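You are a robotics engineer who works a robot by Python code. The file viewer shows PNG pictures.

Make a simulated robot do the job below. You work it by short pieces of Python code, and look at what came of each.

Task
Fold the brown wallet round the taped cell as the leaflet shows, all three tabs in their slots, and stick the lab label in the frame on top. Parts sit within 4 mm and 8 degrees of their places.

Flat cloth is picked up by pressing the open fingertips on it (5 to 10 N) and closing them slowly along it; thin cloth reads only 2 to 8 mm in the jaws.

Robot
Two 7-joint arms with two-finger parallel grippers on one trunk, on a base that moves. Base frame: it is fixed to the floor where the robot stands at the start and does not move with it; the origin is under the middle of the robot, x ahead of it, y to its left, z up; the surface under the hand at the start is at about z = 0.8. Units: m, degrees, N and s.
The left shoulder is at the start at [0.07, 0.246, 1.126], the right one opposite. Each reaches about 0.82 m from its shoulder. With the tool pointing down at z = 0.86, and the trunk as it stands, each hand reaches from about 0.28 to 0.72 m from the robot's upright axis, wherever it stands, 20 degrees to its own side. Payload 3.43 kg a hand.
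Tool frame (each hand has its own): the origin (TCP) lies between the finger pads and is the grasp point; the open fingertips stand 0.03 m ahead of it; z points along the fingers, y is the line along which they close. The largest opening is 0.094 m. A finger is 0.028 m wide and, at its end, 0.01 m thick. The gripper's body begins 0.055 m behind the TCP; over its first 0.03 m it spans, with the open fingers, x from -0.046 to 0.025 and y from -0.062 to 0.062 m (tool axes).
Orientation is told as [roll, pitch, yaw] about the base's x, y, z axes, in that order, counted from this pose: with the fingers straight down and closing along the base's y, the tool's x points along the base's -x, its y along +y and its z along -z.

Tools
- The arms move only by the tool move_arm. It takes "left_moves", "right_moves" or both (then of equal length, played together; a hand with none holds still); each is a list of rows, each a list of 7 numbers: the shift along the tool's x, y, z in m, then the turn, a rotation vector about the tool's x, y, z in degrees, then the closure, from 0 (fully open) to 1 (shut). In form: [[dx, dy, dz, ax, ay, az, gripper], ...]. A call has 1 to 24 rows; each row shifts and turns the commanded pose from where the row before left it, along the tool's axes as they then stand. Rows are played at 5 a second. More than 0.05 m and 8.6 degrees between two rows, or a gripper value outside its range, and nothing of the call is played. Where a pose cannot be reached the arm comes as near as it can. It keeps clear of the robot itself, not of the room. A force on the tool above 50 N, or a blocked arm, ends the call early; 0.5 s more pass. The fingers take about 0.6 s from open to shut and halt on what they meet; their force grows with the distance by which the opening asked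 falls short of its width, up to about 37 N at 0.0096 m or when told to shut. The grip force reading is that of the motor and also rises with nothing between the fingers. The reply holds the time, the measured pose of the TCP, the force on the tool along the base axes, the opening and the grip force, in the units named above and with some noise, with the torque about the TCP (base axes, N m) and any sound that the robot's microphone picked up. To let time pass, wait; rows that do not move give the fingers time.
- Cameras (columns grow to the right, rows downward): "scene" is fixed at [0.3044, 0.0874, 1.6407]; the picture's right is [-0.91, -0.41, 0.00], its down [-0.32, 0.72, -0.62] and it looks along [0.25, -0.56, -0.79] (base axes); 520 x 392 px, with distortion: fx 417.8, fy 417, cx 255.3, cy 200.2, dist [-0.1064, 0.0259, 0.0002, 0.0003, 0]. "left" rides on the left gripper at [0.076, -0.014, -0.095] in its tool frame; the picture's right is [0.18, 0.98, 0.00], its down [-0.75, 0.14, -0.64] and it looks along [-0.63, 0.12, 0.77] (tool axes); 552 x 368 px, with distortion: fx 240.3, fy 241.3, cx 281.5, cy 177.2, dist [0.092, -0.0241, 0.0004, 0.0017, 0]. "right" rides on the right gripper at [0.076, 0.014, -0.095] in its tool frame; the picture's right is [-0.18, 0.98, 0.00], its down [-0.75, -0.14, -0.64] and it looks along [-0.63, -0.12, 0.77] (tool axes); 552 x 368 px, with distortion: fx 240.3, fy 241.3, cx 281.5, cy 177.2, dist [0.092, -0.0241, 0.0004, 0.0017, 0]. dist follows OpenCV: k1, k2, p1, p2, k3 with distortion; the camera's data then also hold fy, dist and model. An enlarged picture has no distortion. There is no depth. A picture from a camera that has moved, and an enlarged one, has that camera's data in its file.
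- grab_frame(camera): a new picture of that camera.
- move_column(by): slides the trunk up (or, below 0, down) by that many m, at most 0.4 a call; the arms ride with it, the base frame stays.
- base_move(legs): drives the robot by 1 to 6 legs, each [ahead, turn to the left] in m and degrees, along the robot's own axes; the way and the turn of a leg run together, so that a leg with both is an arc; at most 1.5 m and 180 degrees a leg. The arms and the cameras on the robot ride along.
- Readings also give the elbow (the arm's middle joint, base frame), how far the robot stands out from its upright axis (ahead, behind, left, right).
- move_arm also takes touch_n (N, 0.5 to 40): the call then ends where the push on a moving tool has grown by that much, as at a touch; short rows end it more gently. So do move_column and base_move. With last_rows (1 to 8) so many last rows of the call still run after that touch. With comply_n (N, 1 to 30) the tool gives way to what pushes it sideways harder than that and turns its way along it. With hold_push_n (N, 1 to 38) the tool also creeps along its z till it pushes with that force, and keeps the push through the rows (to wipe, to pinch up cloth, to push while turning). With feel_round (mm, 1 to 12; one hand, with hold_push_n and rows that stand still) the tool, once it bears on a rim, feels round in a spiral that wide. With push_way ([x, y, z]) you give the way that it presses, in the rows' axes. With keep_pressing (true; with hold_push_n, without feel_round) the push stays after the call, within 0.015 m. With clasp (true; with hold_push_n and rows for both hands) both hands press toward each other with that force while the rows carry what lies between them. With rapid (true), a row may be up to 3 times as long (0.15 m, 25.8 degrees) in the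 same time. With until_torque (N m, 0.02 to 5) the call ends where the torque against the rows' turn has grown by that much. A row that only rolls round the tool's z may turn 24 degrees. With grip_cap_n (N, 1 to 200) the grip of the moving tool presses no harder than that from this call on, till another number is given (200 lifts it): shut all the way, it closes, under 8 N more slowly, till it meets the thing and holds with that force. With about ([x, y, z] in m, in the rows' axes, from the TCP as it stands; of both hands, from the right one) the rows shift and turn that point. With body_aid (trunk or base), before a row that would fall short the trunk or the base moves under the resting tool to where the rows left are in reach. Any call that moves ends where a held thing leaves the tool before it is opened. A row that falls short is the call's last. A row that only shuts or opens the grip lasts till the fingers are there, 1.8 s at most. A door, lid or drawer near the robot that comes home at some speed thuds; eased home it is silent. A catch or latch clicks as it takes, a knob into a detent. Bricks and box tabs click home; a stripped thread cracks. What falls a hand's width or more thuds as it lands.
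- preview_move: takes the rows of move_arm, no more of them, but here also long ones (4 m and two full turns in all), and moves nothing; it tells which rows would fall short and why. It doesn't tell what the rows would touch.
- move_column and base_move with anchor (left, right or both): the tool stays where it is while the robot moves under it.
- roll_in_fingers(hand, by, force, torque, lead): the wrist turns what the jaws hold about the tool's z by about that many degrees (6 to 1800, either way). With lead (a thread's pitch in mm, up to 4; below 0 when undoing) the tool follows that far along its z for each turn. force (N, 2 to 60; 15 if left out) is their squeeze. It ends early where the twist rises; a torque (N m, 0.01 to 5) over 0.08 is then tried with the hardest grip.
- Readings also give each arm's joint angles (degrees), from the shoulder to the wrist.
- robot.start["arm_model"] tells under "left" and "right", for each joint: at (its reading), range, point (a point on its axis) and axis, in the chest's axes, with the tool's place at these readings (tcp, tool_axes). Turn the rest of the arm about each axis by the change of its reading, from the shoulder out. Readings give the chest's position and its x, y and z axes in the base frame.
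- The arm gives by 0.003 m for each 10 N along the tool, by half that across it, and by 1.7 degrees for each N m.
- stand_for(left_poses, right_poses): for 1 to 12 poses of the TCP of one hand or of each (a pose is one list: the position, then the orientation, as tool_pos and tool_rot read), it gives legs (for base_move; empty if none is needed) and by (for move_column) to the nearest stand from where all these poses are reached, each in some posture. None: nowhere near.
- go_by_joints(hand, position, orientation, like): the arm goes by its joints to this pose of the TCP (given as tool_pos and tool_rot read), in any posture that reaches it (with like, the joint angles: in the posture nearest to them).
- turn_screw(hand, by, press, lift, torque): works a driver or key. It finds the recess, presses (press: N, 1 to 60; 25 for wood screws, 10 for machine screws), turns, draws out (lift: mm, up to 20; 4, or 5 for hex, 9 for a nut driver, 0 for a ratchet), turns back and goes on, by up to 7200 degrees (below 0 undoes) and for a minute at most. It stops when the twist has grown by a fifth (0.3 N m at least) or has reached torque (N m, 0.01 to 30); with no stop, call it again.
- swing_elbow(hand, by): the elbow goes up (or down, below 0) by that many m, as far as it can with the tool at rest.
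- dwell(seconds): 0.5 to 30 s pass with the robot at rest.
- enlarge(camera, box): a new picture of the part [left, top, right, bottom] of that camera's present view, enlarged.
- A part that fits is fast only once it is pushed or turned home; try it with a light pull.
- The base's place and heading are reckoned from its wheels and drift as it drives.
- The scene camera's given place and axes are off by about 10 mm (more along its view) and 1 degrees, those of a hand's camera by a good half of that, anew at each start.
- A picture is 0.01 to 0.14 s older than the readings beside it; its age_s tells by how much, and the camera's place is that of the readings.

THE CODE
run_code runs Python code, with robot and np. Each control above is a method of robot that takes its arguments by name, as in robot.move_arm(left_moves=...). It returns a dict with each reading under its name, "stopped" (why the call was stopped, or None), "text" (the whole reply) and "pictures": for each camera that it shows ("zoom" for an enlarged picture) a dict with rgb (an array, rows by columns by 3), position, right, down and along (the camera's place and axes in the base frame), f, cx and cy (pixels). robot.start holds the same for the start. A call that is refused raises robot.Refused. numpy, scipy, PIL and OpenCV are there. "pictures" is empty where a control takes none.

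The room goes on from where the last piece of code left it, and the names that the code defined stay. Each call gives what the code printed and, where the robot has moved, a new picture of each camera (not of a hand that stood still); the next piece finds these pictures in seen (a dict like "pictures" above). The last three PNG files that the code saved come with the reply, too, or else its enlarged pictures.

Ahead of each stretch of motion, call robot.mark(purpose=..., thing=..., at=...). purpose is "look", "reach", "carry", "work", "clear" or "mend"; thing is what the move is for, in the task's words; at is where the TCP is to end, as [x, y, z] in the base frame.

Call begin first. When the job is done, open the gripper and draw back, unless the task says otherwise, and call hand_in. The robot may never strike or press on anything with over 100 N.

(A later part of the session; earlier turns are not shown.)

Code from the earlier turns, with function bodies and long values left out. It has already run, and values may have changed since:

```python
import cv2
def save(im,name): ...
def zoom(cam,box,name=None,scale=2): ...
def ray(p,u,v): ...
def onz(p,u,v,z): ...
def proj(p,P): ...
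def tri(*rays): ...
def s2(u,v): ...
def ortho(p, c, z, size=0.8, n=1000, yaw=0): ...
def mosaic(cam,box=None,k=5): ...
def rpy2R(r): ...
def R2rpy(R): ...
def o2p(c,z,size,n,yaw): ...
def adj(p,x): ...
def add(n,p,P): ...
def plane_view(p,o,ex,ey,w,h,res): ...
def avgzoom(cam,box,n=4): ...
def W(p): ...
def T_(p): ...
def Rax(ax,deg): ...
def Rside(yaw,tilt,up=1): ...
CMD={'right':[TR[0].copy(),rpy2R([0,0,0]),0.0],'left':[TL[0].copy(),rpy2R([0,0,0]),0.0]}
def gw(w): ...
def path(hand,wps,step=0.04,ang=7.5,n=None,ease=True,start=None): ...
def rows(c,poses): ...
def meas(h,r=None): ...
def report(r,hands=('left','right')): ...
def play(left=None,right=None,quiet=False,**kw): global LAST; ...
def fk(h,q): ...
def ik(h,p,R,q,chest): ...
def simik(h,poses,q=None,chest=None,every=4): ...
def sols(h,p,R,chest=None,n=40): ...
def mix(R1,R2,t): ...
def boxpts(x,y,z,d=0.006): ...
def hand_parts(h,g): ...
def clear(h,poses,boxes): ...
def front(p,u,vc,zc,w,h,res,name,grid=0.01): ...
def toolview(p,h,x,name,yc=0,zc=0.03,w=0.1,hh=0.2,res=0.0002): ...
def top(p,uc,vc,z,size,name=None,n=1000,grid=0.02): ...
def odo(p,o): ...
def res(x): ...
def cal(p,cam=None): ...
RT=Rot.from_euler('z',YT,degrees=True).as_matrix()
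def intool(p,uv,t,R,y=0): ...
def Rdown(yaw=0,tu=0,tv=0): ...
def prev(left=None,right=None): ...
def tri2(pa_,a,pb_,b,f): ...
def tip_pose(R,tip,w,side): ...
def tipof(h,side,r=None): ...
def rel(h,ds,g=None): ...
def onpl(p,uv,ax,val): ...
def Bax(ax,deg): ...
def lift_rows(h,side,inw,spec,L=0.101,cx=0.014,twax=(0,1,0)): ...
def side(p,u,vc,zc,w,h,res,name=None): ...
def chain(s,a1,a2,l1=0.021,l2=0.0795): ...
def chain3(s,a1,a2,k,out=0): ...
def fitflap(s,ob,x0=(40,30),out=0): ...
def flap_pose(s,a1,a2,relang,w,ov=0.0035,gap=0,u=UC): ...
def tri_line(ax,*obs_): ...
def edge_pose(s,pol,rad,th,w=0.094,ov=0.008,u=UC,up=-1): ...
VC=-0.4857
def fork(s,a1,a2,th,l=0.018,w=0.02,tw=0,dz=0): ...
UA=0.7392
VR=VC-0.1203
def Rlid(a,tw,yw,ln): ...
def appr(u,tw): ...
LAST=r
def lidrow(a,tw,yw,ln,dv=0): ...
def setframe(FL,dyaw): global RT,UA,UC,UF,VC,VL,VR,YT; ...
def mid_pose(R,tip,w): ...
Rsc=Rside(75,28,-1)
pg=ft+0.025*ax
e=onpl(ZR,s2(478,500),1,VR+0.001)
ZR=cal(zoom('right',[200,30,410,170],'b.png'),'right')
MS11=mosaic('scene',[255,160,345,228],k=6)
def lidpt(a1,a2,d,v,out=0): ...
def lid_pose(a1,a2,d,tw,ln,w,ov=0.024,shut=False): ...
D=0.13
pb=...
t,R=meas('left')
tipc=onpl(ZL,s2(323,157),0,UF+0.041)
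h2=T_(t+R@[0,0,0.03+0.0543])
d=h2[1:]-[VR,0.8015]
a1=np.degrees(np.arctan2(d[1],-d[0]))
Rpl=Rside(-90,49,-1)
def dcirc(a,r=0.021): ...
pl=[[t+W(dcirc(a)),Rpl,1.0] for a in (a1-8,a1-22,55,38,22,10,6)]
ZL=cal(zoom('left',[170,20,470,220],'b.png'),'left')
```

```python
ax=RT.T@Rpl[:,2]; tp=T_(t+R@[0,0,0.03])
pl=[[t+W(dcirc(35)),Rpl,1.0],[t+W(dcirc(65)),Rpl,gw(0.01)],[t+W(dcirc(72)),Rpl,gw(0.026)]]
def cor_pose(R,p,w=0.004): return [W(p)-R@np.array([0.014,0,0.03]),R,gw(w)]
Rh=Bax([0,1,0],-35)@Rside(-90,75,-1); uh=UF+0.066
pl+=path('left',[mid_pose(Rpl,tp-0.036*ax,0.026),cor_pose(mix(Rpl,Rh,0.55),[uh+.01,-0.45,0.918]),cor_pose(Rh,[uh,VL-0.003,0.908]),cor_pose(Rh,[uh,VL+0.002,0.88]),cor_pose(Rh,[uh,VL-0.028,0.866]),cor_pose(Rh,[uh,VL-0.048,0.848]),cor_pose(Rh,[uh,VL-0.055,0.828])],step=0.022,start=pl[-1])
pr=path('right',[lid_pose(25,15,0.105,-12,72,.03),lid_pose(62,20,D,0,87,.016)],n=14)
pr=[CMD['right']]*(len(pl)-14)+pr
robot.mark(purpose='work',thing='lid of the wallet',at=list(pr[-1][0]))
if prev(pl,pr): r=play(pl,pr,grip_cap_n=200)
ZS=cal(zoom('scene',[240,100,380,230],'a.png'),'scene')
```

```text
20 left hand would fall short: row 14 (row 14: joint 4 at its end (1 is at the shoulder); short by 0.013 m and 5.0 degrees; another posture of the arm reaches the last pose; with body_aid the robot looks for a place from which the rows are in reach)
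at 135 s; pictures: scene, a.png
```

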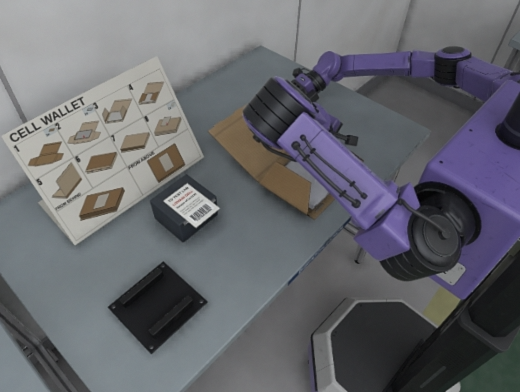

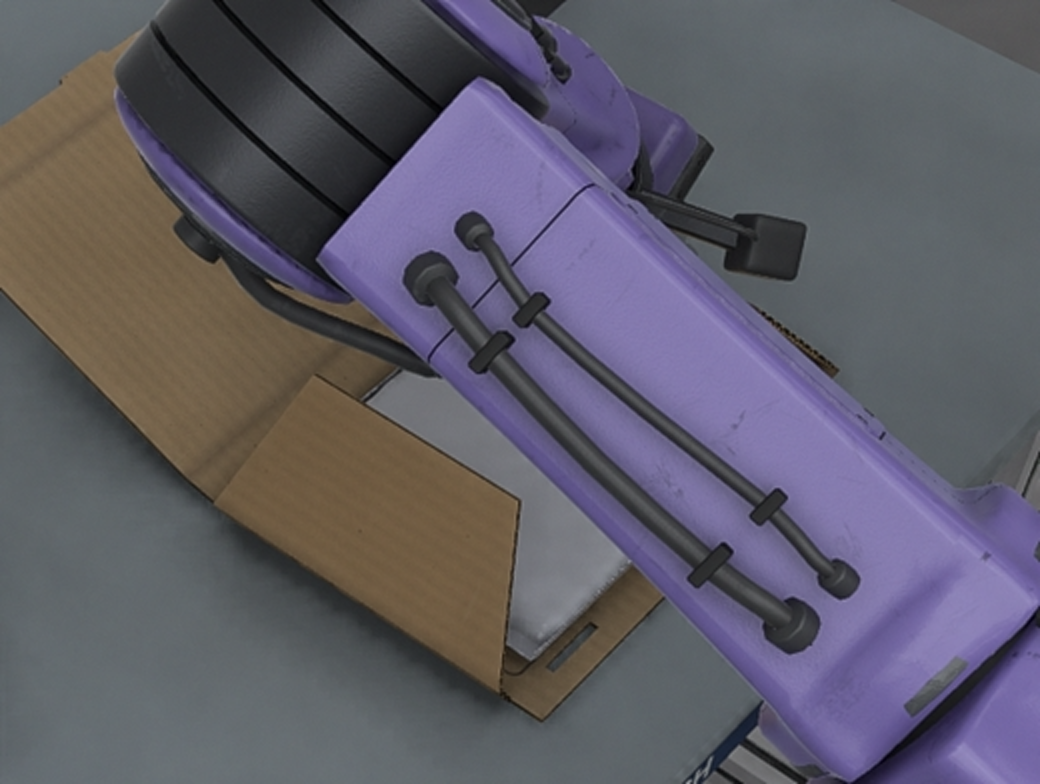

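```python
print(onpl(ZS,s2(543,717),2,0.803),onpl(ZS,s2(520,501),0,UF+0.041))
pl=pl[:3]
Rh1=Bax([0,1,0],-15)@Rside(-90,70,-1); Rh=Bax([0,1,0],-30)@Rside(-90,78,-1)
pl+=path('left',[mid_pose(Rpl,tp-0.036*ax,0.026),cor_pose(mix(Rpl,Rh1,0.6),[uh+.015,-0.45,0.918]),cor_pose(Rh1,[uh+.01,VL-0.003,0.91]),cor_pose(Rh1,[uh+.005,VL+0.002,0.88]),cor_pose(mix(Rh1,Rh,.35),[uh,VL-0.028,0.866]),cor_pose(mix(Rh1,Rh,.7),[uh,VL-0.048,0.848]),cor_pose(Rh,[uh,VL-0.055,0.828])],step=0.022,start=pl[-1])
pr=path('right',[lid_pose(25,15,0.105,-12,72,.03),lid_pose(62,20,D,0,87,.016)],n=14)
pr=[CMD['right']]*(len(pl)-14)+pr
if prev(pl,pr): r=play(pl,pr,grip_cap_n=200)
ZS=cal(zoom('scene',[240,100,380,230],'a.png'),'scene')
```

```text
[ 0.5535 -0.3777  0.803 ] [ 0.5943 -0.3997  0.8918]
20 every row is in reach
t 140.8 stopped: None ["left joints allow a turn about the tool's z of: [20.0, -360.0]", "right joints allow a turn about the tool's z of: [290.0, -70.0]", 'stops so far: 1, the hardest at 69 N']
  left uvz [ 0.6177 -0.4252  0.8612] err mm [ 0.9 -0.1  0.8] deg [ 0.1 -0.3  0.1] F [ 0.5 -0.2 -0.8] M [ 0.03 -0.01  0.  ] w 0.0044 0.1 q [143.2, -7.7, 29.5, 134.2, 25.3, 31.4, -17.7] elb [ 0.48 -0.29  1.34]
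  right uvz [ 0.7524 -0.6219  0.9523] err mm [-0.6  1.  -1.7] deg [-0.1  0.4  0.1] F [0.3 0.6 0. ] M [ 0.03 -0.01  0.  ] w 0.0161 0.2 q [49.5, 45.7, 122.2, 77.7, 132.4, 80.3, -109.1] elb [ 0.43 -0.92  0.99]
at 141 s; pictures: scene, right, left, a.png
```

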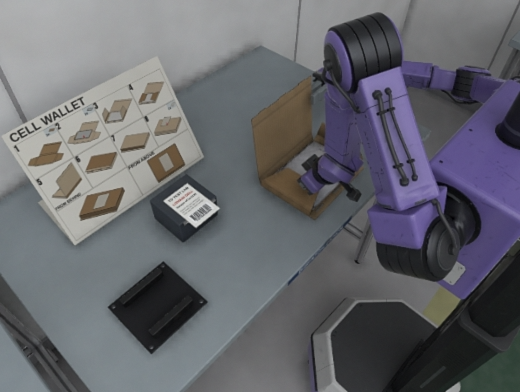

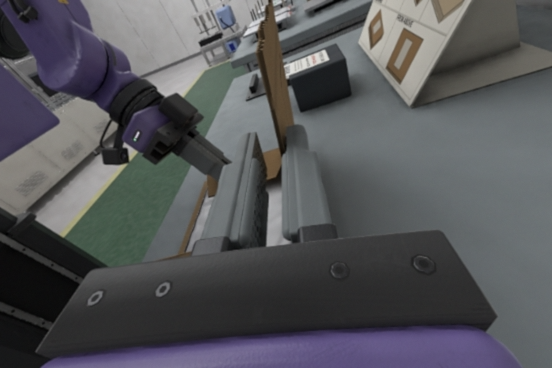

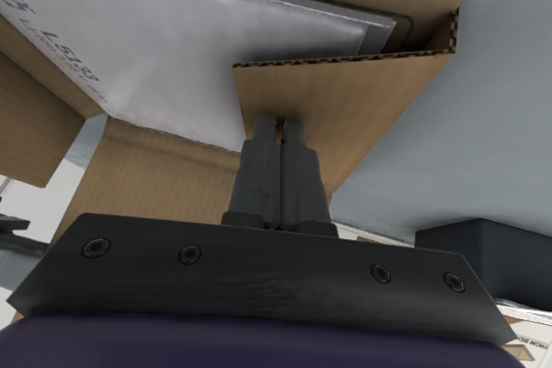

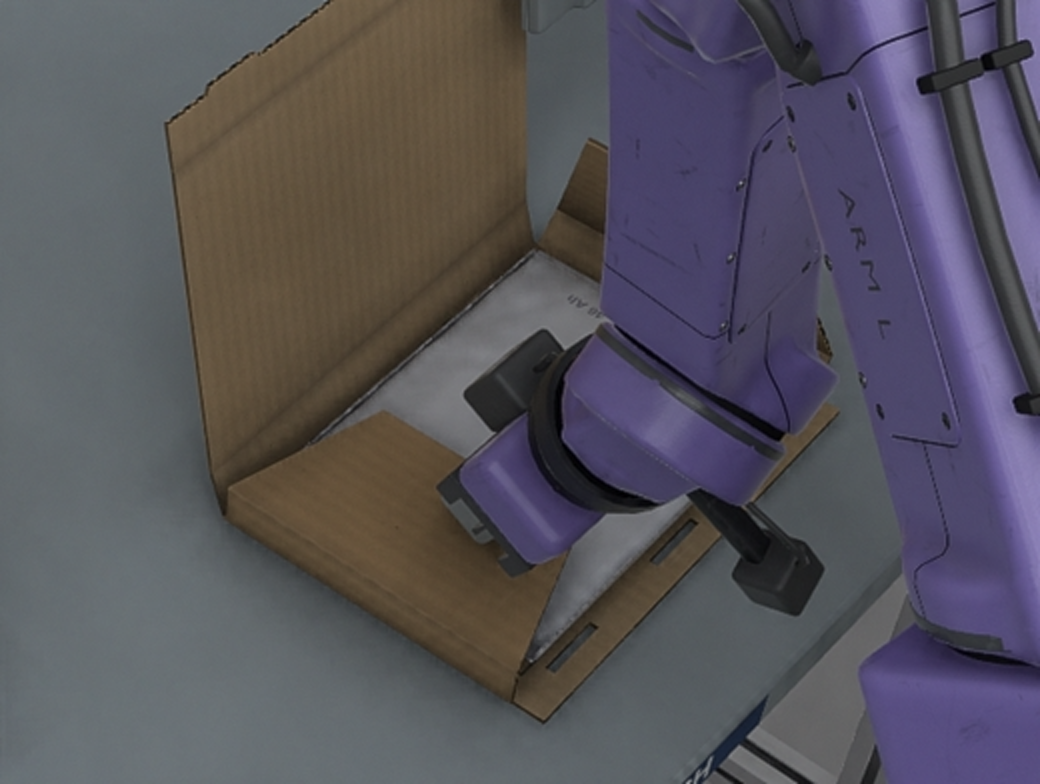

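```python
MS12=mosaic('scene',[240,70,370,230]); p=cal(MS12)
def sideU(p,v,uc,zc,w,h,res,name=None):
    "view on the plane v=const from the robot's left (+u to the left), 1 cm dots"
    im=plane_view(p,W([uc,v,zc]),W([-1,0,0]),np.array([0,0,-1.]),w,h,res).copy()
    us=np.arange(np.ceil((uc-w/2)/.01)*.01,uc+w/2,.01); zs=np.arange(np.ceil((zc-h/2)/.01)*.01,zc+h/2,.01)
    for u in us:
        x=int(round((uc+w/2-u)/res)); cv2.putText(im,'%d'%round(u*1000),(x-12,10),0,0.35,(255,255,0))
        for z in zs: cv2.circle(im,(x,int(round((zc+h/2-z)/res))),1,(255,0,0),-1)
    for z in zs: cv2.putText(im,'%d'%round(z*1000),(2,int(round((zc+h/2-z)/res))+4),0,0.35,(255,255,0))
    if name: save(im,name)
sideU(p,-0.3775,0.73,0.905,0.2,0.25,0.00025,'a.png'); top(p,0.65,-0.5,0.803,0.3,'b.png',grid=0.01)
ZL=cal(zoom('left',[0,40,270,220],'c.png'),'left')
```

```text
at 141 s; pictures: a.png, b.png, c.png
```

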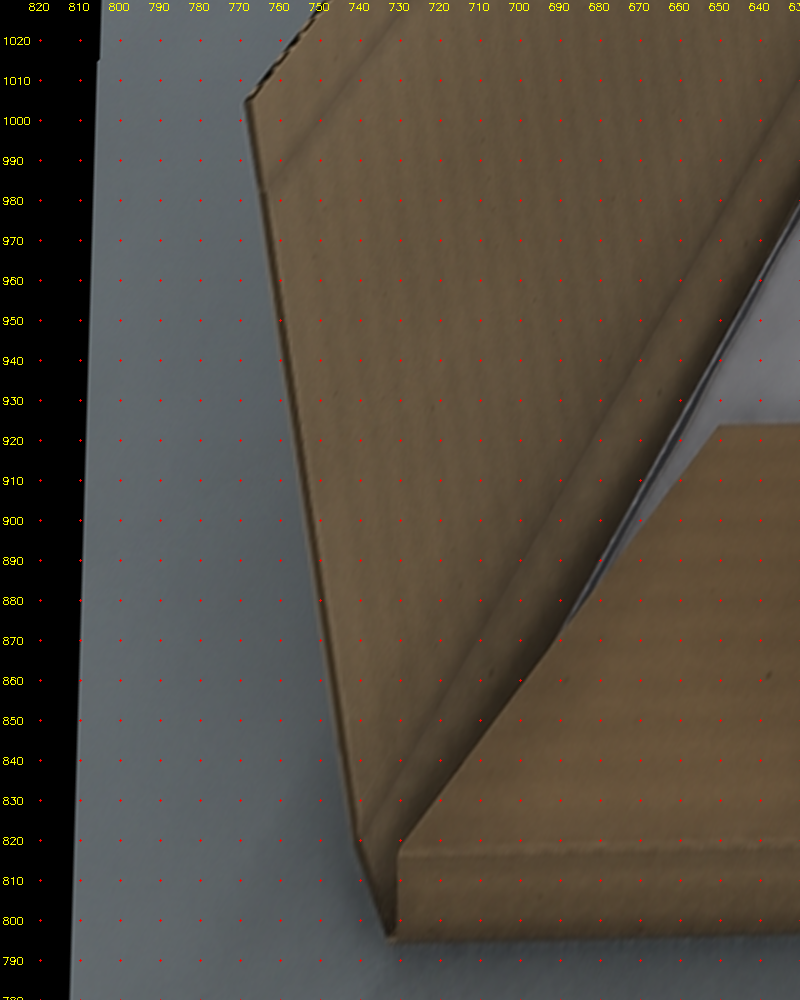

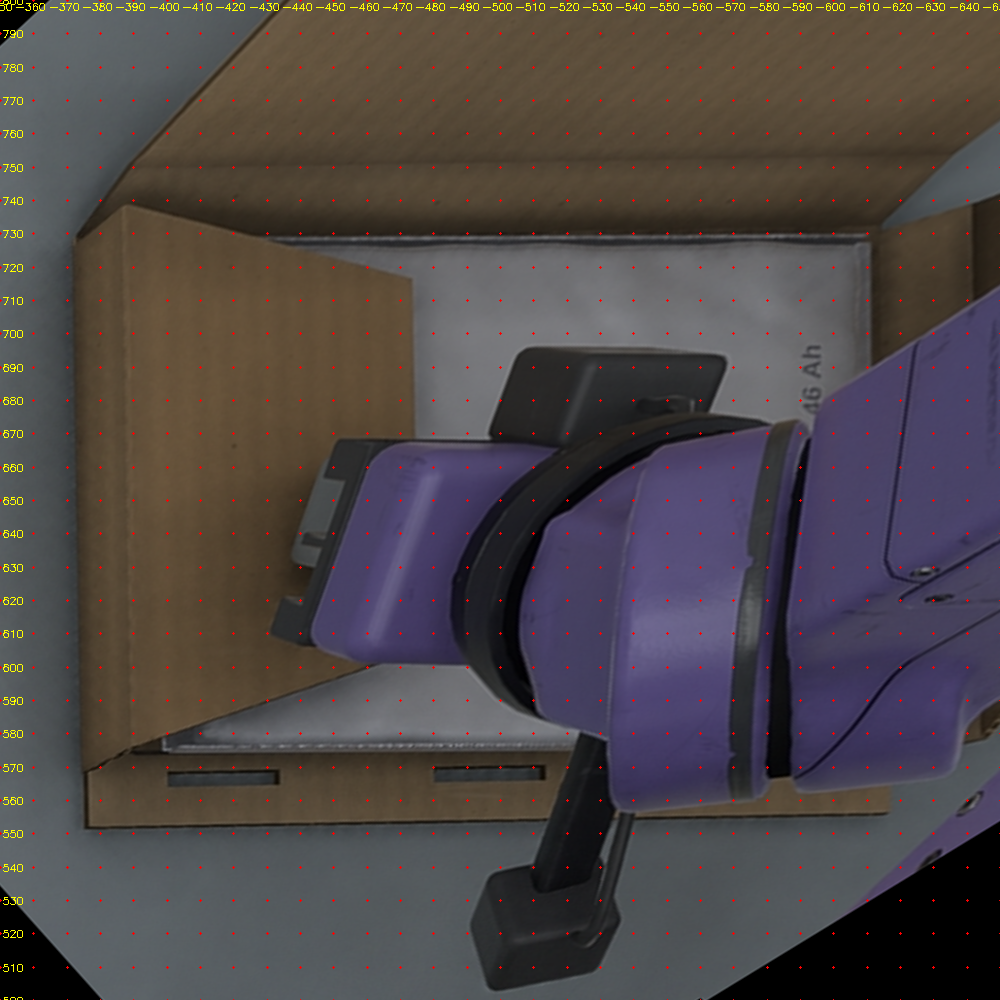

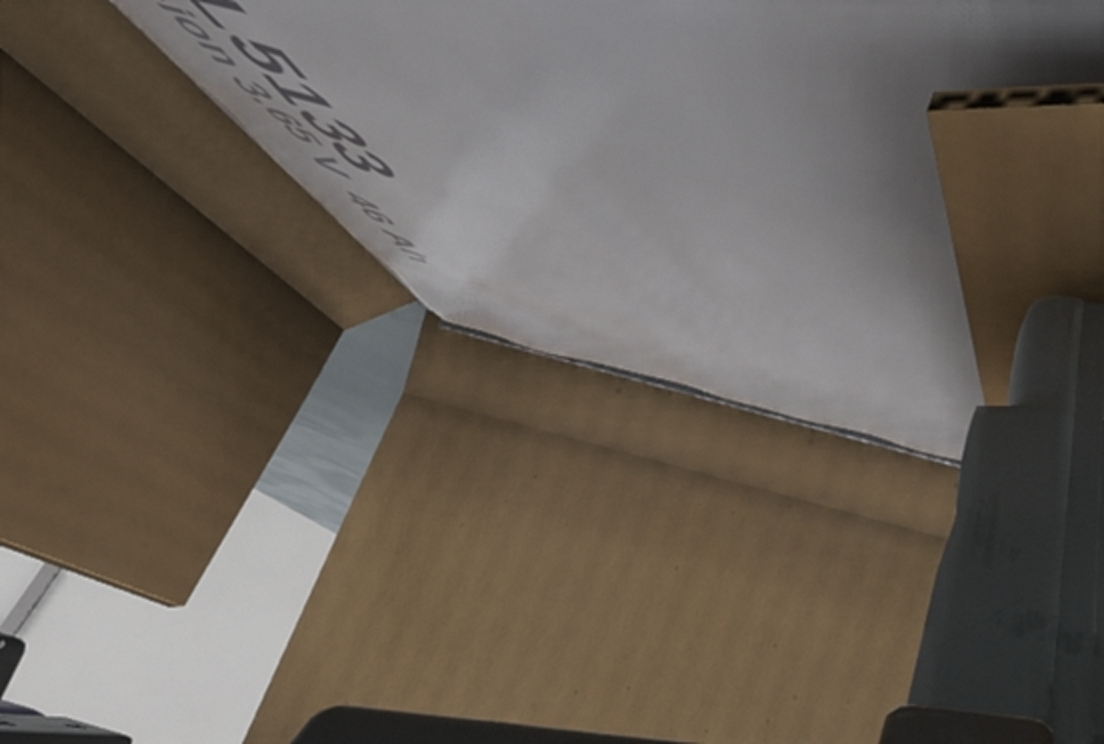

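```python
setframe([0.5523,-0.3768,0.803],0.9)
def chain(s,a1,a2,l1=0.0212,l2=0.0793):
    h=np.array([VC+s*0.1203,0.8015]); a=np.radians(a1); b=np.radians(a1+a2)
    h2=h+l1*np.array([s*np.cos(a),np.sin(a)]); return h,h2,h2+l2*np.array([s*np.cos(b),np.sin(b)])
def chain3(s,a1,a2,k,out=0):
    U={'tf':(2,.1495),'tn':(2,.041),'hf':(1,.174),'hn':(1,.016)}[k]; b=np.radians(a1+a2 if U[0]==2 else a1+a2/2)
    return W([UF+U[1],*(chain(s,a1,a2)[U[0]]+(out-0.0015)*np.array([s*np.sin(b),-np.cos(b)]))])
fitflap(-1,[(ZL,'tf',s2(184,604)),(ZL,'hf',s2(344,329)),(ZS,'tf',s2(588,141)),(ZS,'hf',s2(557,208))],(50,70))
print(onpl(ZL,s2(404,392),1,VR),onpl(ZL,s2(250,735),1,VR),T_(CMD['right'][0]))
```

```text
frame -16.844377794647613 0.546313346956527 0.641613346956527 0.722313346956527 -0.38542866647040824 -0.5057286664704083 -0.6260286664704082
angles [48.7284 61.9363] res [-0.6  0.7 -1.6 -0.  -1.4  1.1  0.2  0.4] (array([-0.64  ,  0.8174]), array([-0.612 ,  0.8916]))
[ 0.7321 -0.626   0.825 ] [ 0.7457 -0.626   0.9117] [ 0.7432 -0.6347  0.954 ]
at 141 s; pictures: none, as the robot has not moved
```

```python
def rc_pose(uo,vi,z,roll,tw,ln,w=0.055):
    R=Rlid(roll,tw,0,ln); Rb=RT.T@R; o=Rb@[-0.014,w/2,0.03]; i=Rb@[-0.014,-w/2,0.03]
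    return [W([uo-o[0],vi-i[1],z-i[2]]),R,gw(w)]
pr=path('right',[rc_pose(.746,-.620,.903,85,20,78),rc_pose(.741,-.619,.874,86,20,78),rc_pose(.739,-.596,.862,88,20,82),rc_pose(.7365,-.578,.845,90,20,86),rc_pose(.7345,-.572,.8255,90,20,87)],step=0.016)
robot.mark(purpose='work',thing='right side flap of the wallet',at=list(pr[-1][0]))
clear('right',pr,{'table':([0.5,-0.87,0.76],[1.15,0.23,0.8])})
if prev(right=pr): r=play(right=pr)
ZL=cal(zoom('left',[0,0,300,200],'c.png'),'left'); ZS=cal(zoom('scene',[240,100,380,230],'a.png'),'scene')
```

```text
{'table': (0.0227, 'f+', 10)}
11 every row is in reach
t 143.6 stopped: None ["right joints allow a turn about the tool's z of: [300.0, -70.0]", 'stops so far: 1, the hardest at 69 N']
  right uvz [ 0.7072 -0.5953  0.8493] err mm [-0.5  0.5  1.6] deg [-0.3 -0.  -0.1] F [ 1.6 -2.9  1.9] M [ 0.08 -0.01 -0.08] w 0.0553 0.4 q [49.2, 46.6, 112.2, 85.0, 118.6, 66.7, -105.9] elb [ 0.41 -0.92  0.99]
at 144 s; pictures: scene, right, c.png, a.png
```

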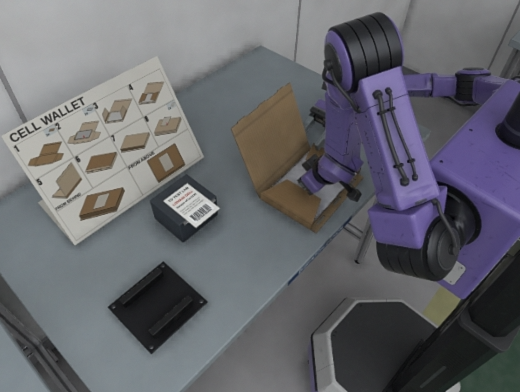

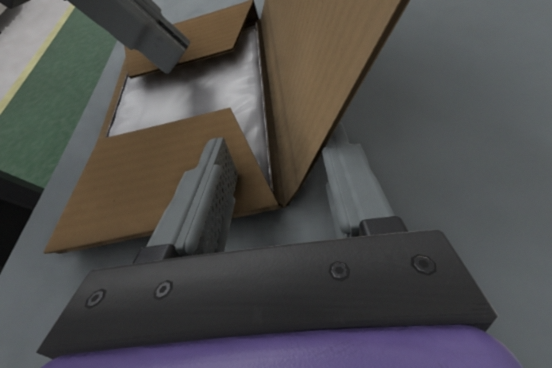

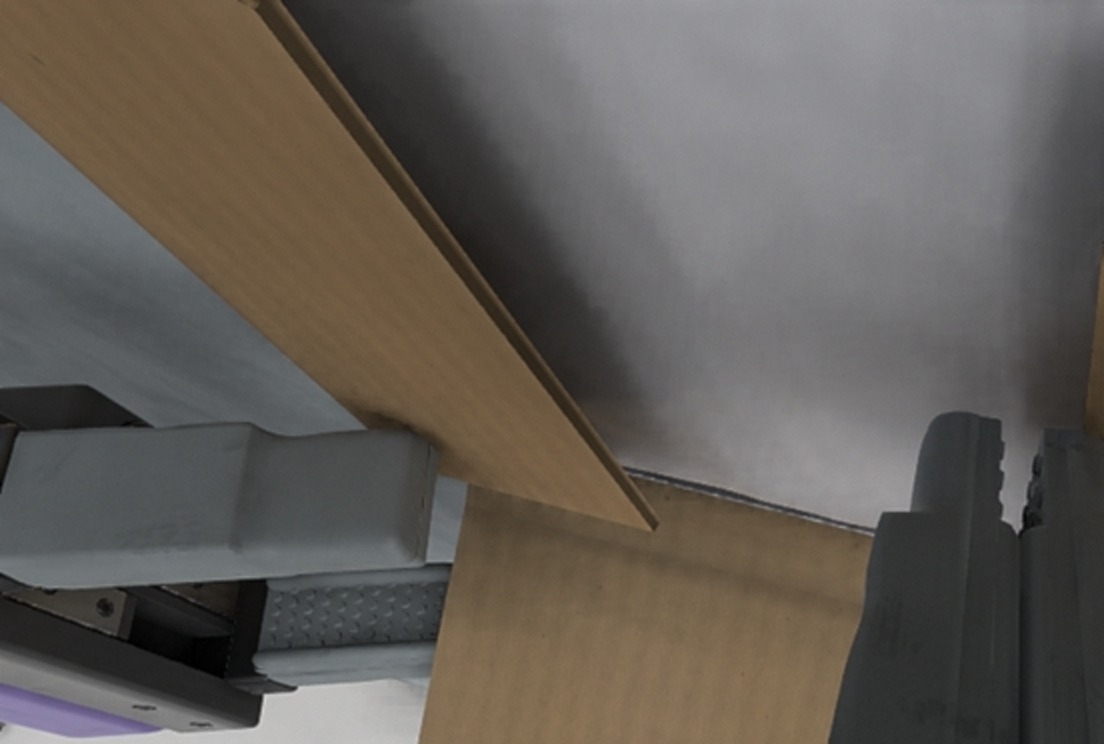

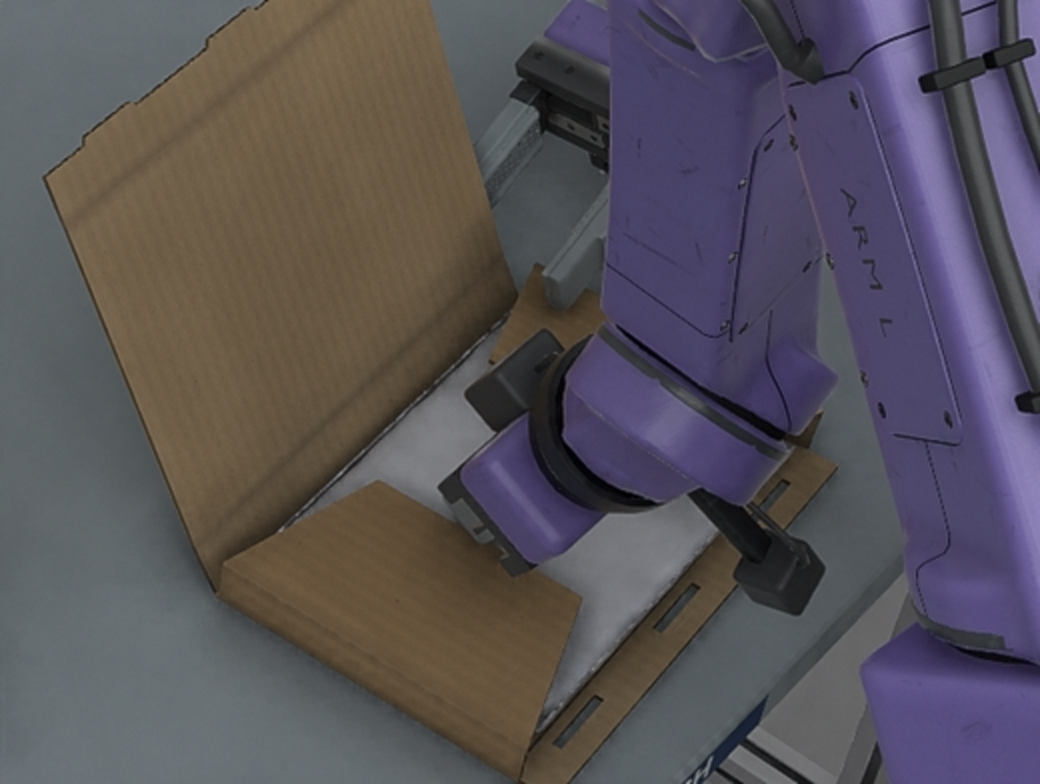

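```python
MS13=mosaic('scene',[230,70,370,240]); p=cal(MS13); top(p,0.63,-0.48,0.803,0.3,'b.png',grid=0.01)
ZR=cal(zoom('right',[30,0,420,260],'a.png'),'right'); ZL2=cal(zoom('left',[220,20,490,200],'c.png'),'left')
```

```text
at 144 s; pictures: b.png, a.png, c.png
```

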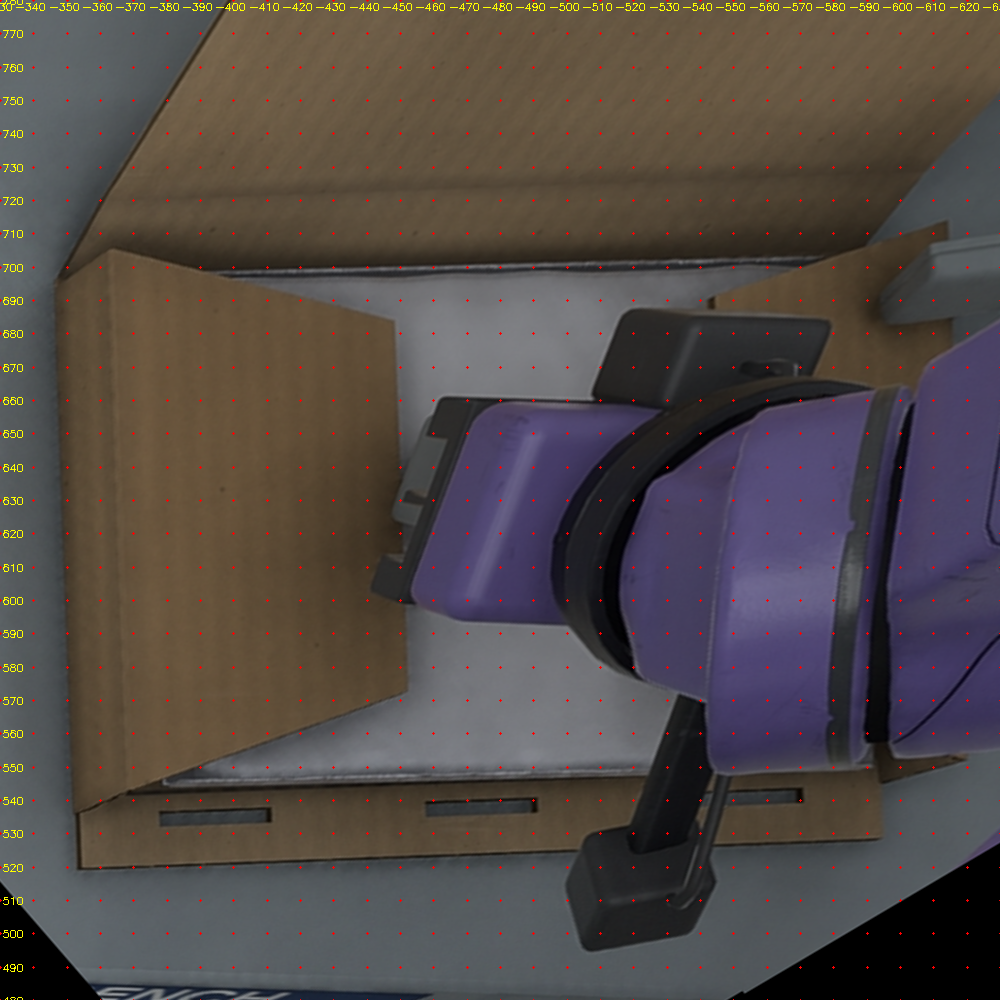

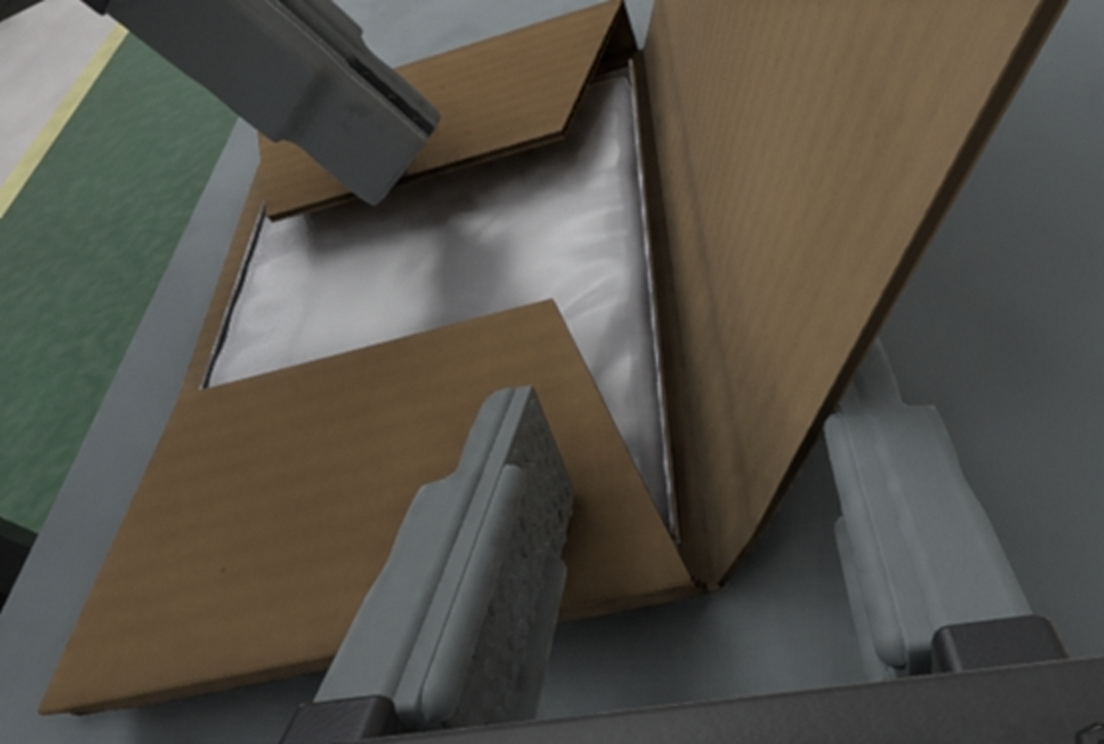

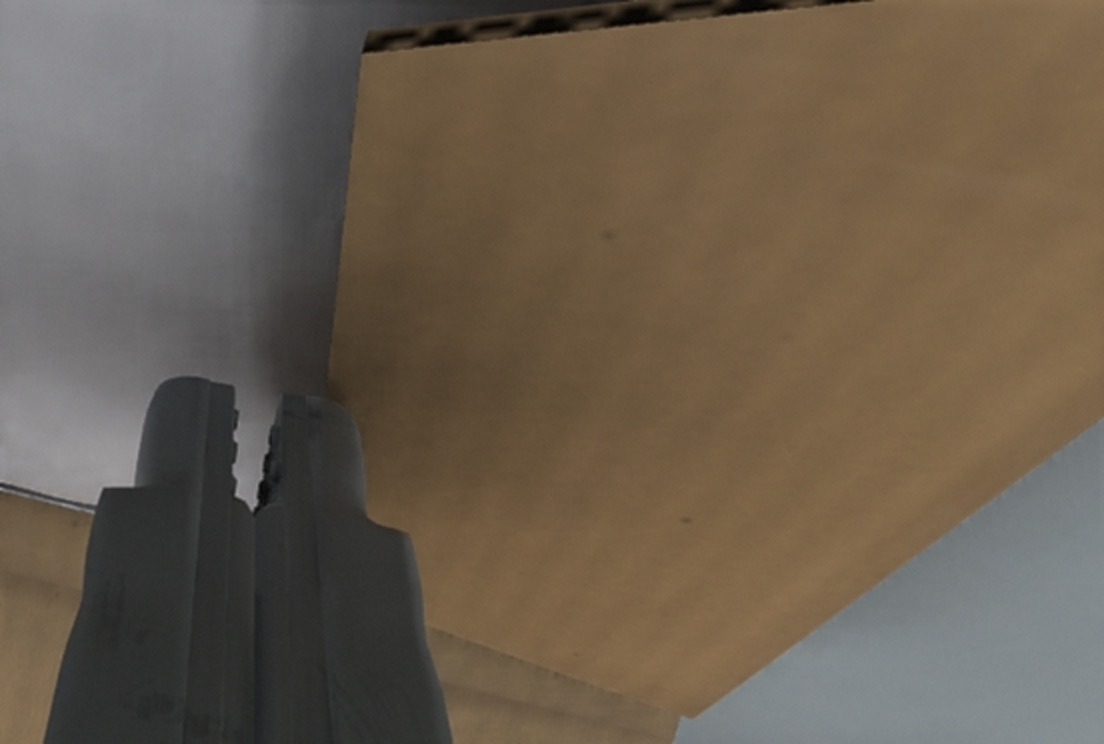

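```python
setframe([0.5200,-0.3543,0.803],2.15)
MS14=mosaic('scene',[290,160,370,235],k=6); top(cal(MS14),UF+0.05,VL-0.06,0.803,0.16,'b.png',grid=0.01)
fitflap(-1,[(ZR,'tf',s2(553,299)),(ZR,'hn',s2(39,713)),(ZL,'tf',s2(653,530))],(70,100),0.003)
fitflap(1,[(ZR,'tf',s2(565,130)),(ZS,'tf',s2(378,480)),(ZS,'tn',s2(581,598))],(90,90),0.003)
report(LAST); print(tipof('right',1),tipof('right',-1),tipof('left',1))
sideU(cal(MS13),VL+0.003,0.75,0.905,0.2,0.25,0.00025,'a.png')
```

```text
frame -14.694377794647613 0.5063421000727594 0.6016421000727594 0.6823421000727594 -0.3735587874671238 -0.4938587874671238 -0.6141587874671238
angles [74.1978 98.4259] res [ 0.9 -1.  -3.9  2.2  1.6  0.8] (array([-0.6199,  0.8219]), array([-0.5413,  0.8321]))
angles [97.2484 82.3383] res [-1.   0.1 -0.2  0.5  0.9  0.3] (array([-0.3762,  0.8225]), array([-0.4555,  0.8231]))
t 143.6 stopped: None ["right joints allow a turn about the tool's z of: [300.0, -70.0]", 'stops so far: 1, the hardest at 69 N']
  left uvz [ 0.5939 -0.4578  0.8612] err mm [ 0.6 -0.5  0.8] deg [ 0.1 -0.2  0.1] F [ 0.6 -0.7 -0.2] M [ 0.04  0.02 -0.01] w 0.0044 0.0 q [143.2, -7.7, 29.4, 134.2, 25.3, 31.3, -17.7] elb [ 0.46 -0.31  1.34]
  right uvz [ 0.6844 -0.6214  0.8493] err mm [-0.5  0.5  1.6] deg [-0.3 -0.  -0.1] F [ 1.5 -2.9  1.9] M [ 0.08 -0.01 -0.08] w 0.0553 0.4 q [49.2, 46.6, 112.2, 85.0, 118.6, 66.7, -105.9] elb [ 0.38 -0.94  0.99]
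[ 0.713  -0.5947  0.8378] [ 0.6578 -0.5919  0.8401] [ 0.6086 -0.4626  0.8354]
at 144 s; pictures: b.png, a.png
```

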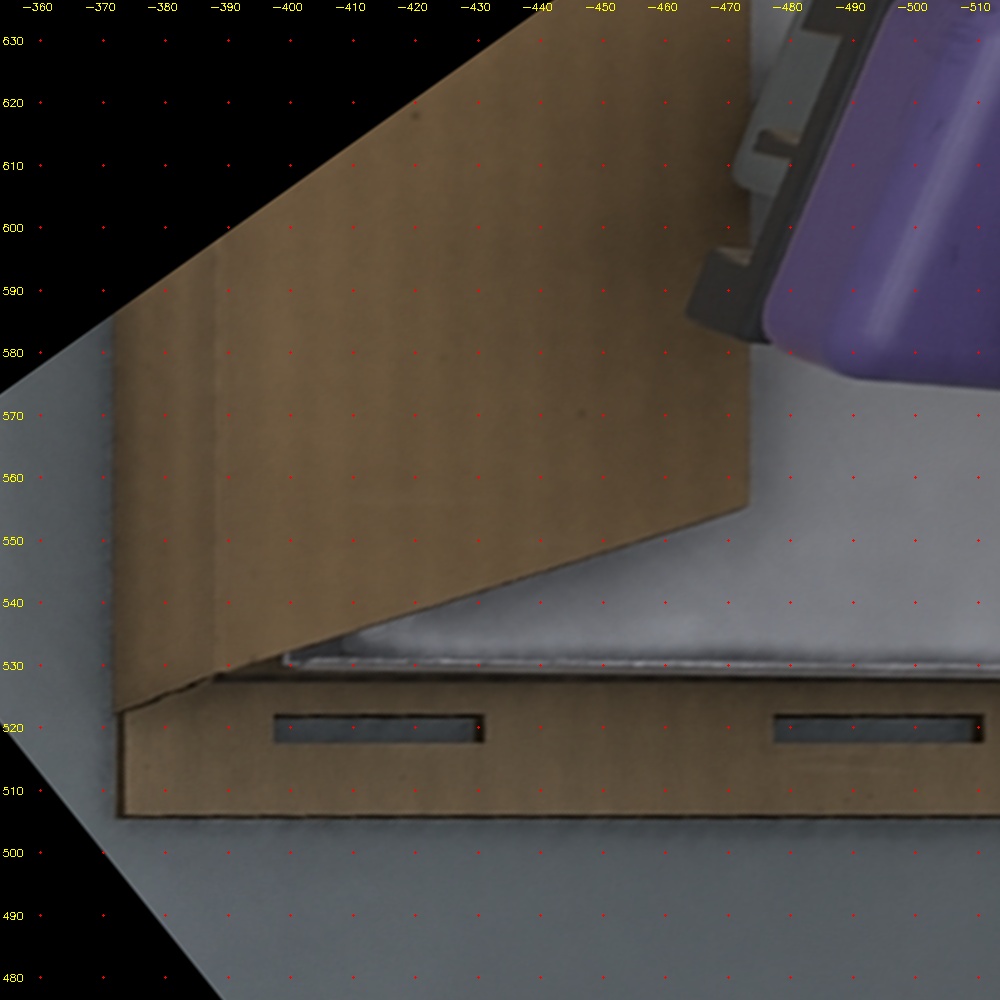

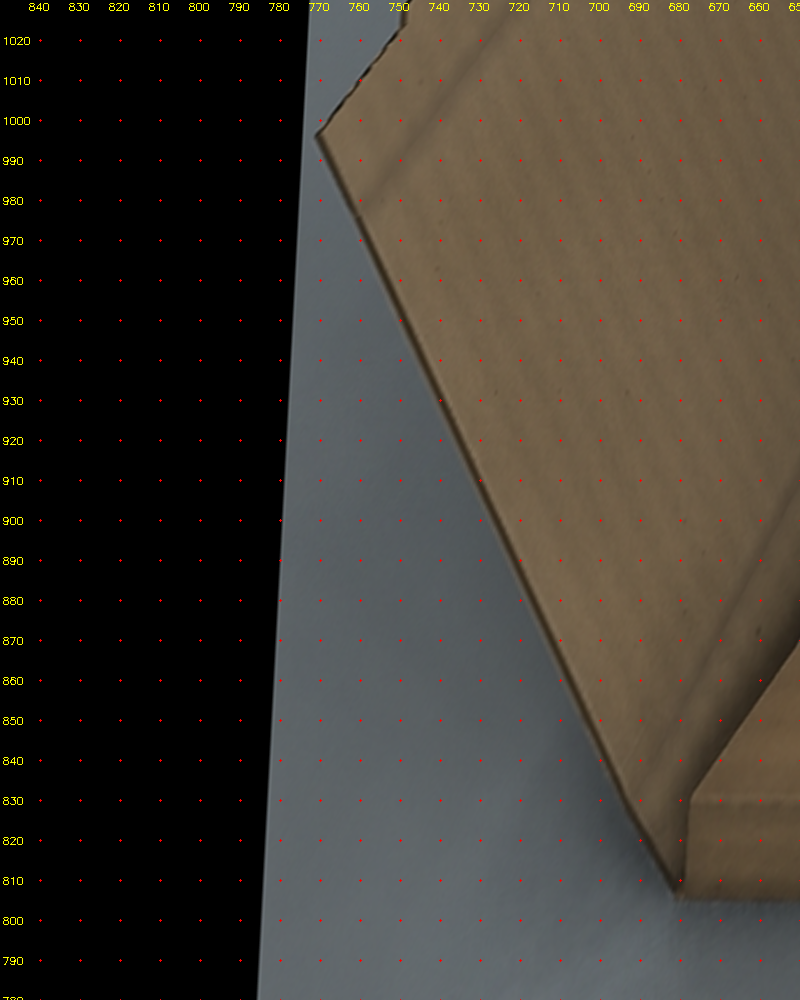

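```python
def lf_pose(R,p,w): return [W(p)-R@np.array([0.014,w/2+0.005,0.03]),R,gw(w)]
c=CMD['left']; p0=T_(c[0]+c[1]@[0.014,0.007,0.03]); print(p0)
Rb=Bax([0,1,0],-25)@Rside(-90,90,-1); Rm=Bax([0,1,0],-27)@Rside(-90,78,-1); uh=UF+0.078
pl=[lf_pose(c[1],p0+[0,0.006,0.001],0.004),lf_pose(c[1],p0+[-0.003,0.013,0.003],0.012)]
pl+=[lf_pose(Rm,[uh+du,-0.441,0.832],w) for du,w in ((0.006,0.03),(0.004,0.05),(0.002,0.07),(0,0.085),(0,0.094))]
pl+=path('left',[lf_pose(Rb,[uh,-0.446,0.8205],0.094)],n=4,start=pl[-1])
robot.mark(purpose='work',thing='both side flaps of the wallet',at=list(pl[-1][0]))
if prev(pl): r=play(pl)
ZR=cal(zoom('right',[30,0,420,260],'a.png'),'right')
```

```text
[ 0.5966 -0.4569  0.8267]
11 every row is in reach
t 146.9 stopped: None ["left joints allow a turn about the tool's z of: [70.0, -360.0]", 'stops so far: 1, the hardest at 69 N']
  left uvz [ 0.5846 -0.4985  0.8536] err mm [ 0.2 -0.5 -0. ] deg [ 0. -0. -0.] F [ 1.  -0.4 -0.6] M [ 0.02 -0.    0.01] w 0.0939 0.0 q [133.7, -6.9, 42.1, 122.1, 69.5, 46.8, -62.7] elb [ 0.5  -0.32  1.3 ]
at 147 s; pictures: scene, left, a.png
```

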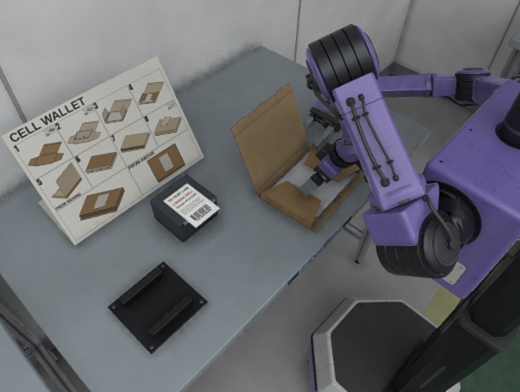

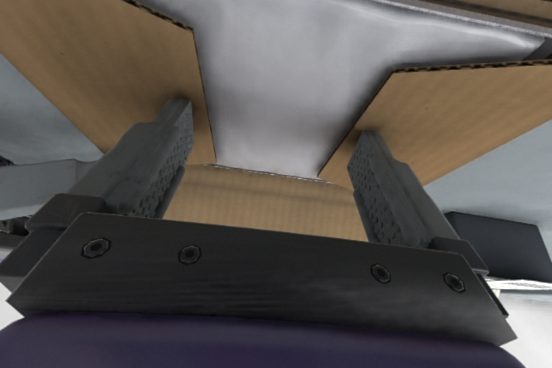

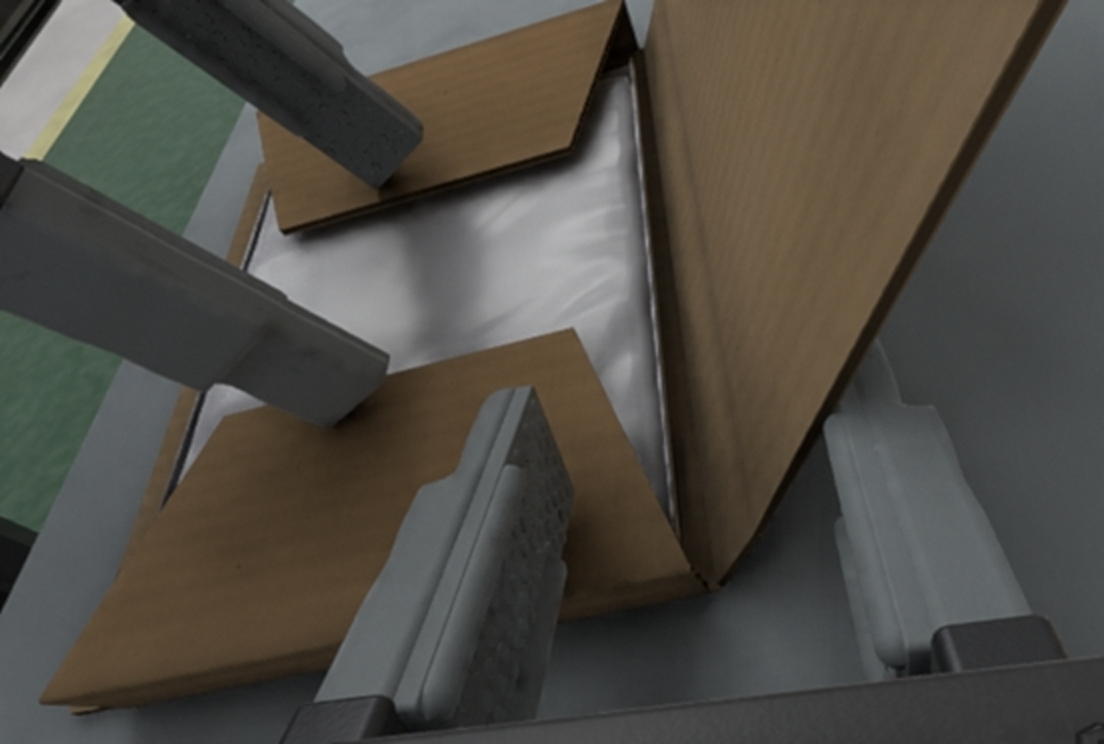

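```python
fitflap(-1,[(ZR,'tf',s2(573,329)),(ZR,'hn',s2(41,700)),(ZR,'tn',s2(222,417))],(70,100),0.003)
way=CMD['left'][1].T@np.array([0,0,-1.])
r=play(rel('left',[[0,0,-0.001]]*2),hold_push_n=12,push_way=[float(x) for x in way],keep_pressing=True)
Rl0=Rside(90,87,-1)
pr=path('right',[lid_pose(58,10,0.07,12,87,.045),lid_pose(70,14,0.12,6,87,.025),lid_pose(97,15,D,5,87,.012)],step=0.025)
robot.mark(purpose='work',thing='lid of the wallet',at=list(pr[-1][0]))
if prev(right=pr): r=play(right=pr); report(r,['left'])
MS15=mosaic('scene',[250,80,370,240],k=4); p=cal(MS15); sideU(p,VL,0.66,0.905,0.2,0.25,0.00025,'a.png'); top(p,0.6,-0.49,0.803,0.3,'b.png',grid=0.01)
ZR=cal(zoom('right',[150,0,420,180],'c.png'),'right')
```

```text
angles [ 83.6019 100.2695] res [ 2.1 -1.6 -3.9  0.5  1.  -0.5] (array([-0.6165,  0.8226]), array([-0.5374,  0.8172]))
t 147.7 stopped: None ["left joints allow a turn about the tool's z of: [60.0, -360.0]", 'stops so far: 1, the hardest at 69 N']
  left uvz [ 0.5838 -0.4986  0.8493] err mm [0. 0. 0.] deg [0. 0. 0.] F [ 0.8  2.  13.4] M [ 0.01 -0.05  0.  ] w 0.0938 0.0 q [133.2, -7.3, 41.9, 121.8, 68.4, 46.8, -61.8] elb [ 0.5  -0.32  1.31]
11 every row is in reach
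t 150.5 stopped: None ["right joints allow a turn about the tool's z of: [320.0, -50.0]", 'stops so far: 1, the hardest at 69 N']
  right uvz [ 0.6255 -0.6196  0.948 ] err mm [-0.6  0.5  1.5] deg [-0.2 -0.1  0. ] F [ 1.4  0.2 -0.3] M [-0.   -0.02  0.03] w 0.014 0.8 q [37.4, 57.0, 126.8, 104.6, 131.4, 64.3, -129.7] elb [ 0.32 -0.97  1.  ]
t 150.5 stopped: None ["right joints allow a turn about the tool's z of: [320.0, -50.0]", 'stops so far: 1, the hardest at 69 N']
  left uvz [ 0.5842 -0.4985  0.851 ] err mm [0.4 0.1 1.7] deg [ 0.  -0.3  0.3] F [ 1.4  2.1 11.2] M [ 0.01 -0.1   0.21] w 0.0938 0.2 q [133.2, -7.4, 41.9, 121.7, 68.5, 47.0, -61.7] elb [ 0.5  -0.32  1.31]
at 151 s; pictures: scene, right, a.png, b.png, c.png
```

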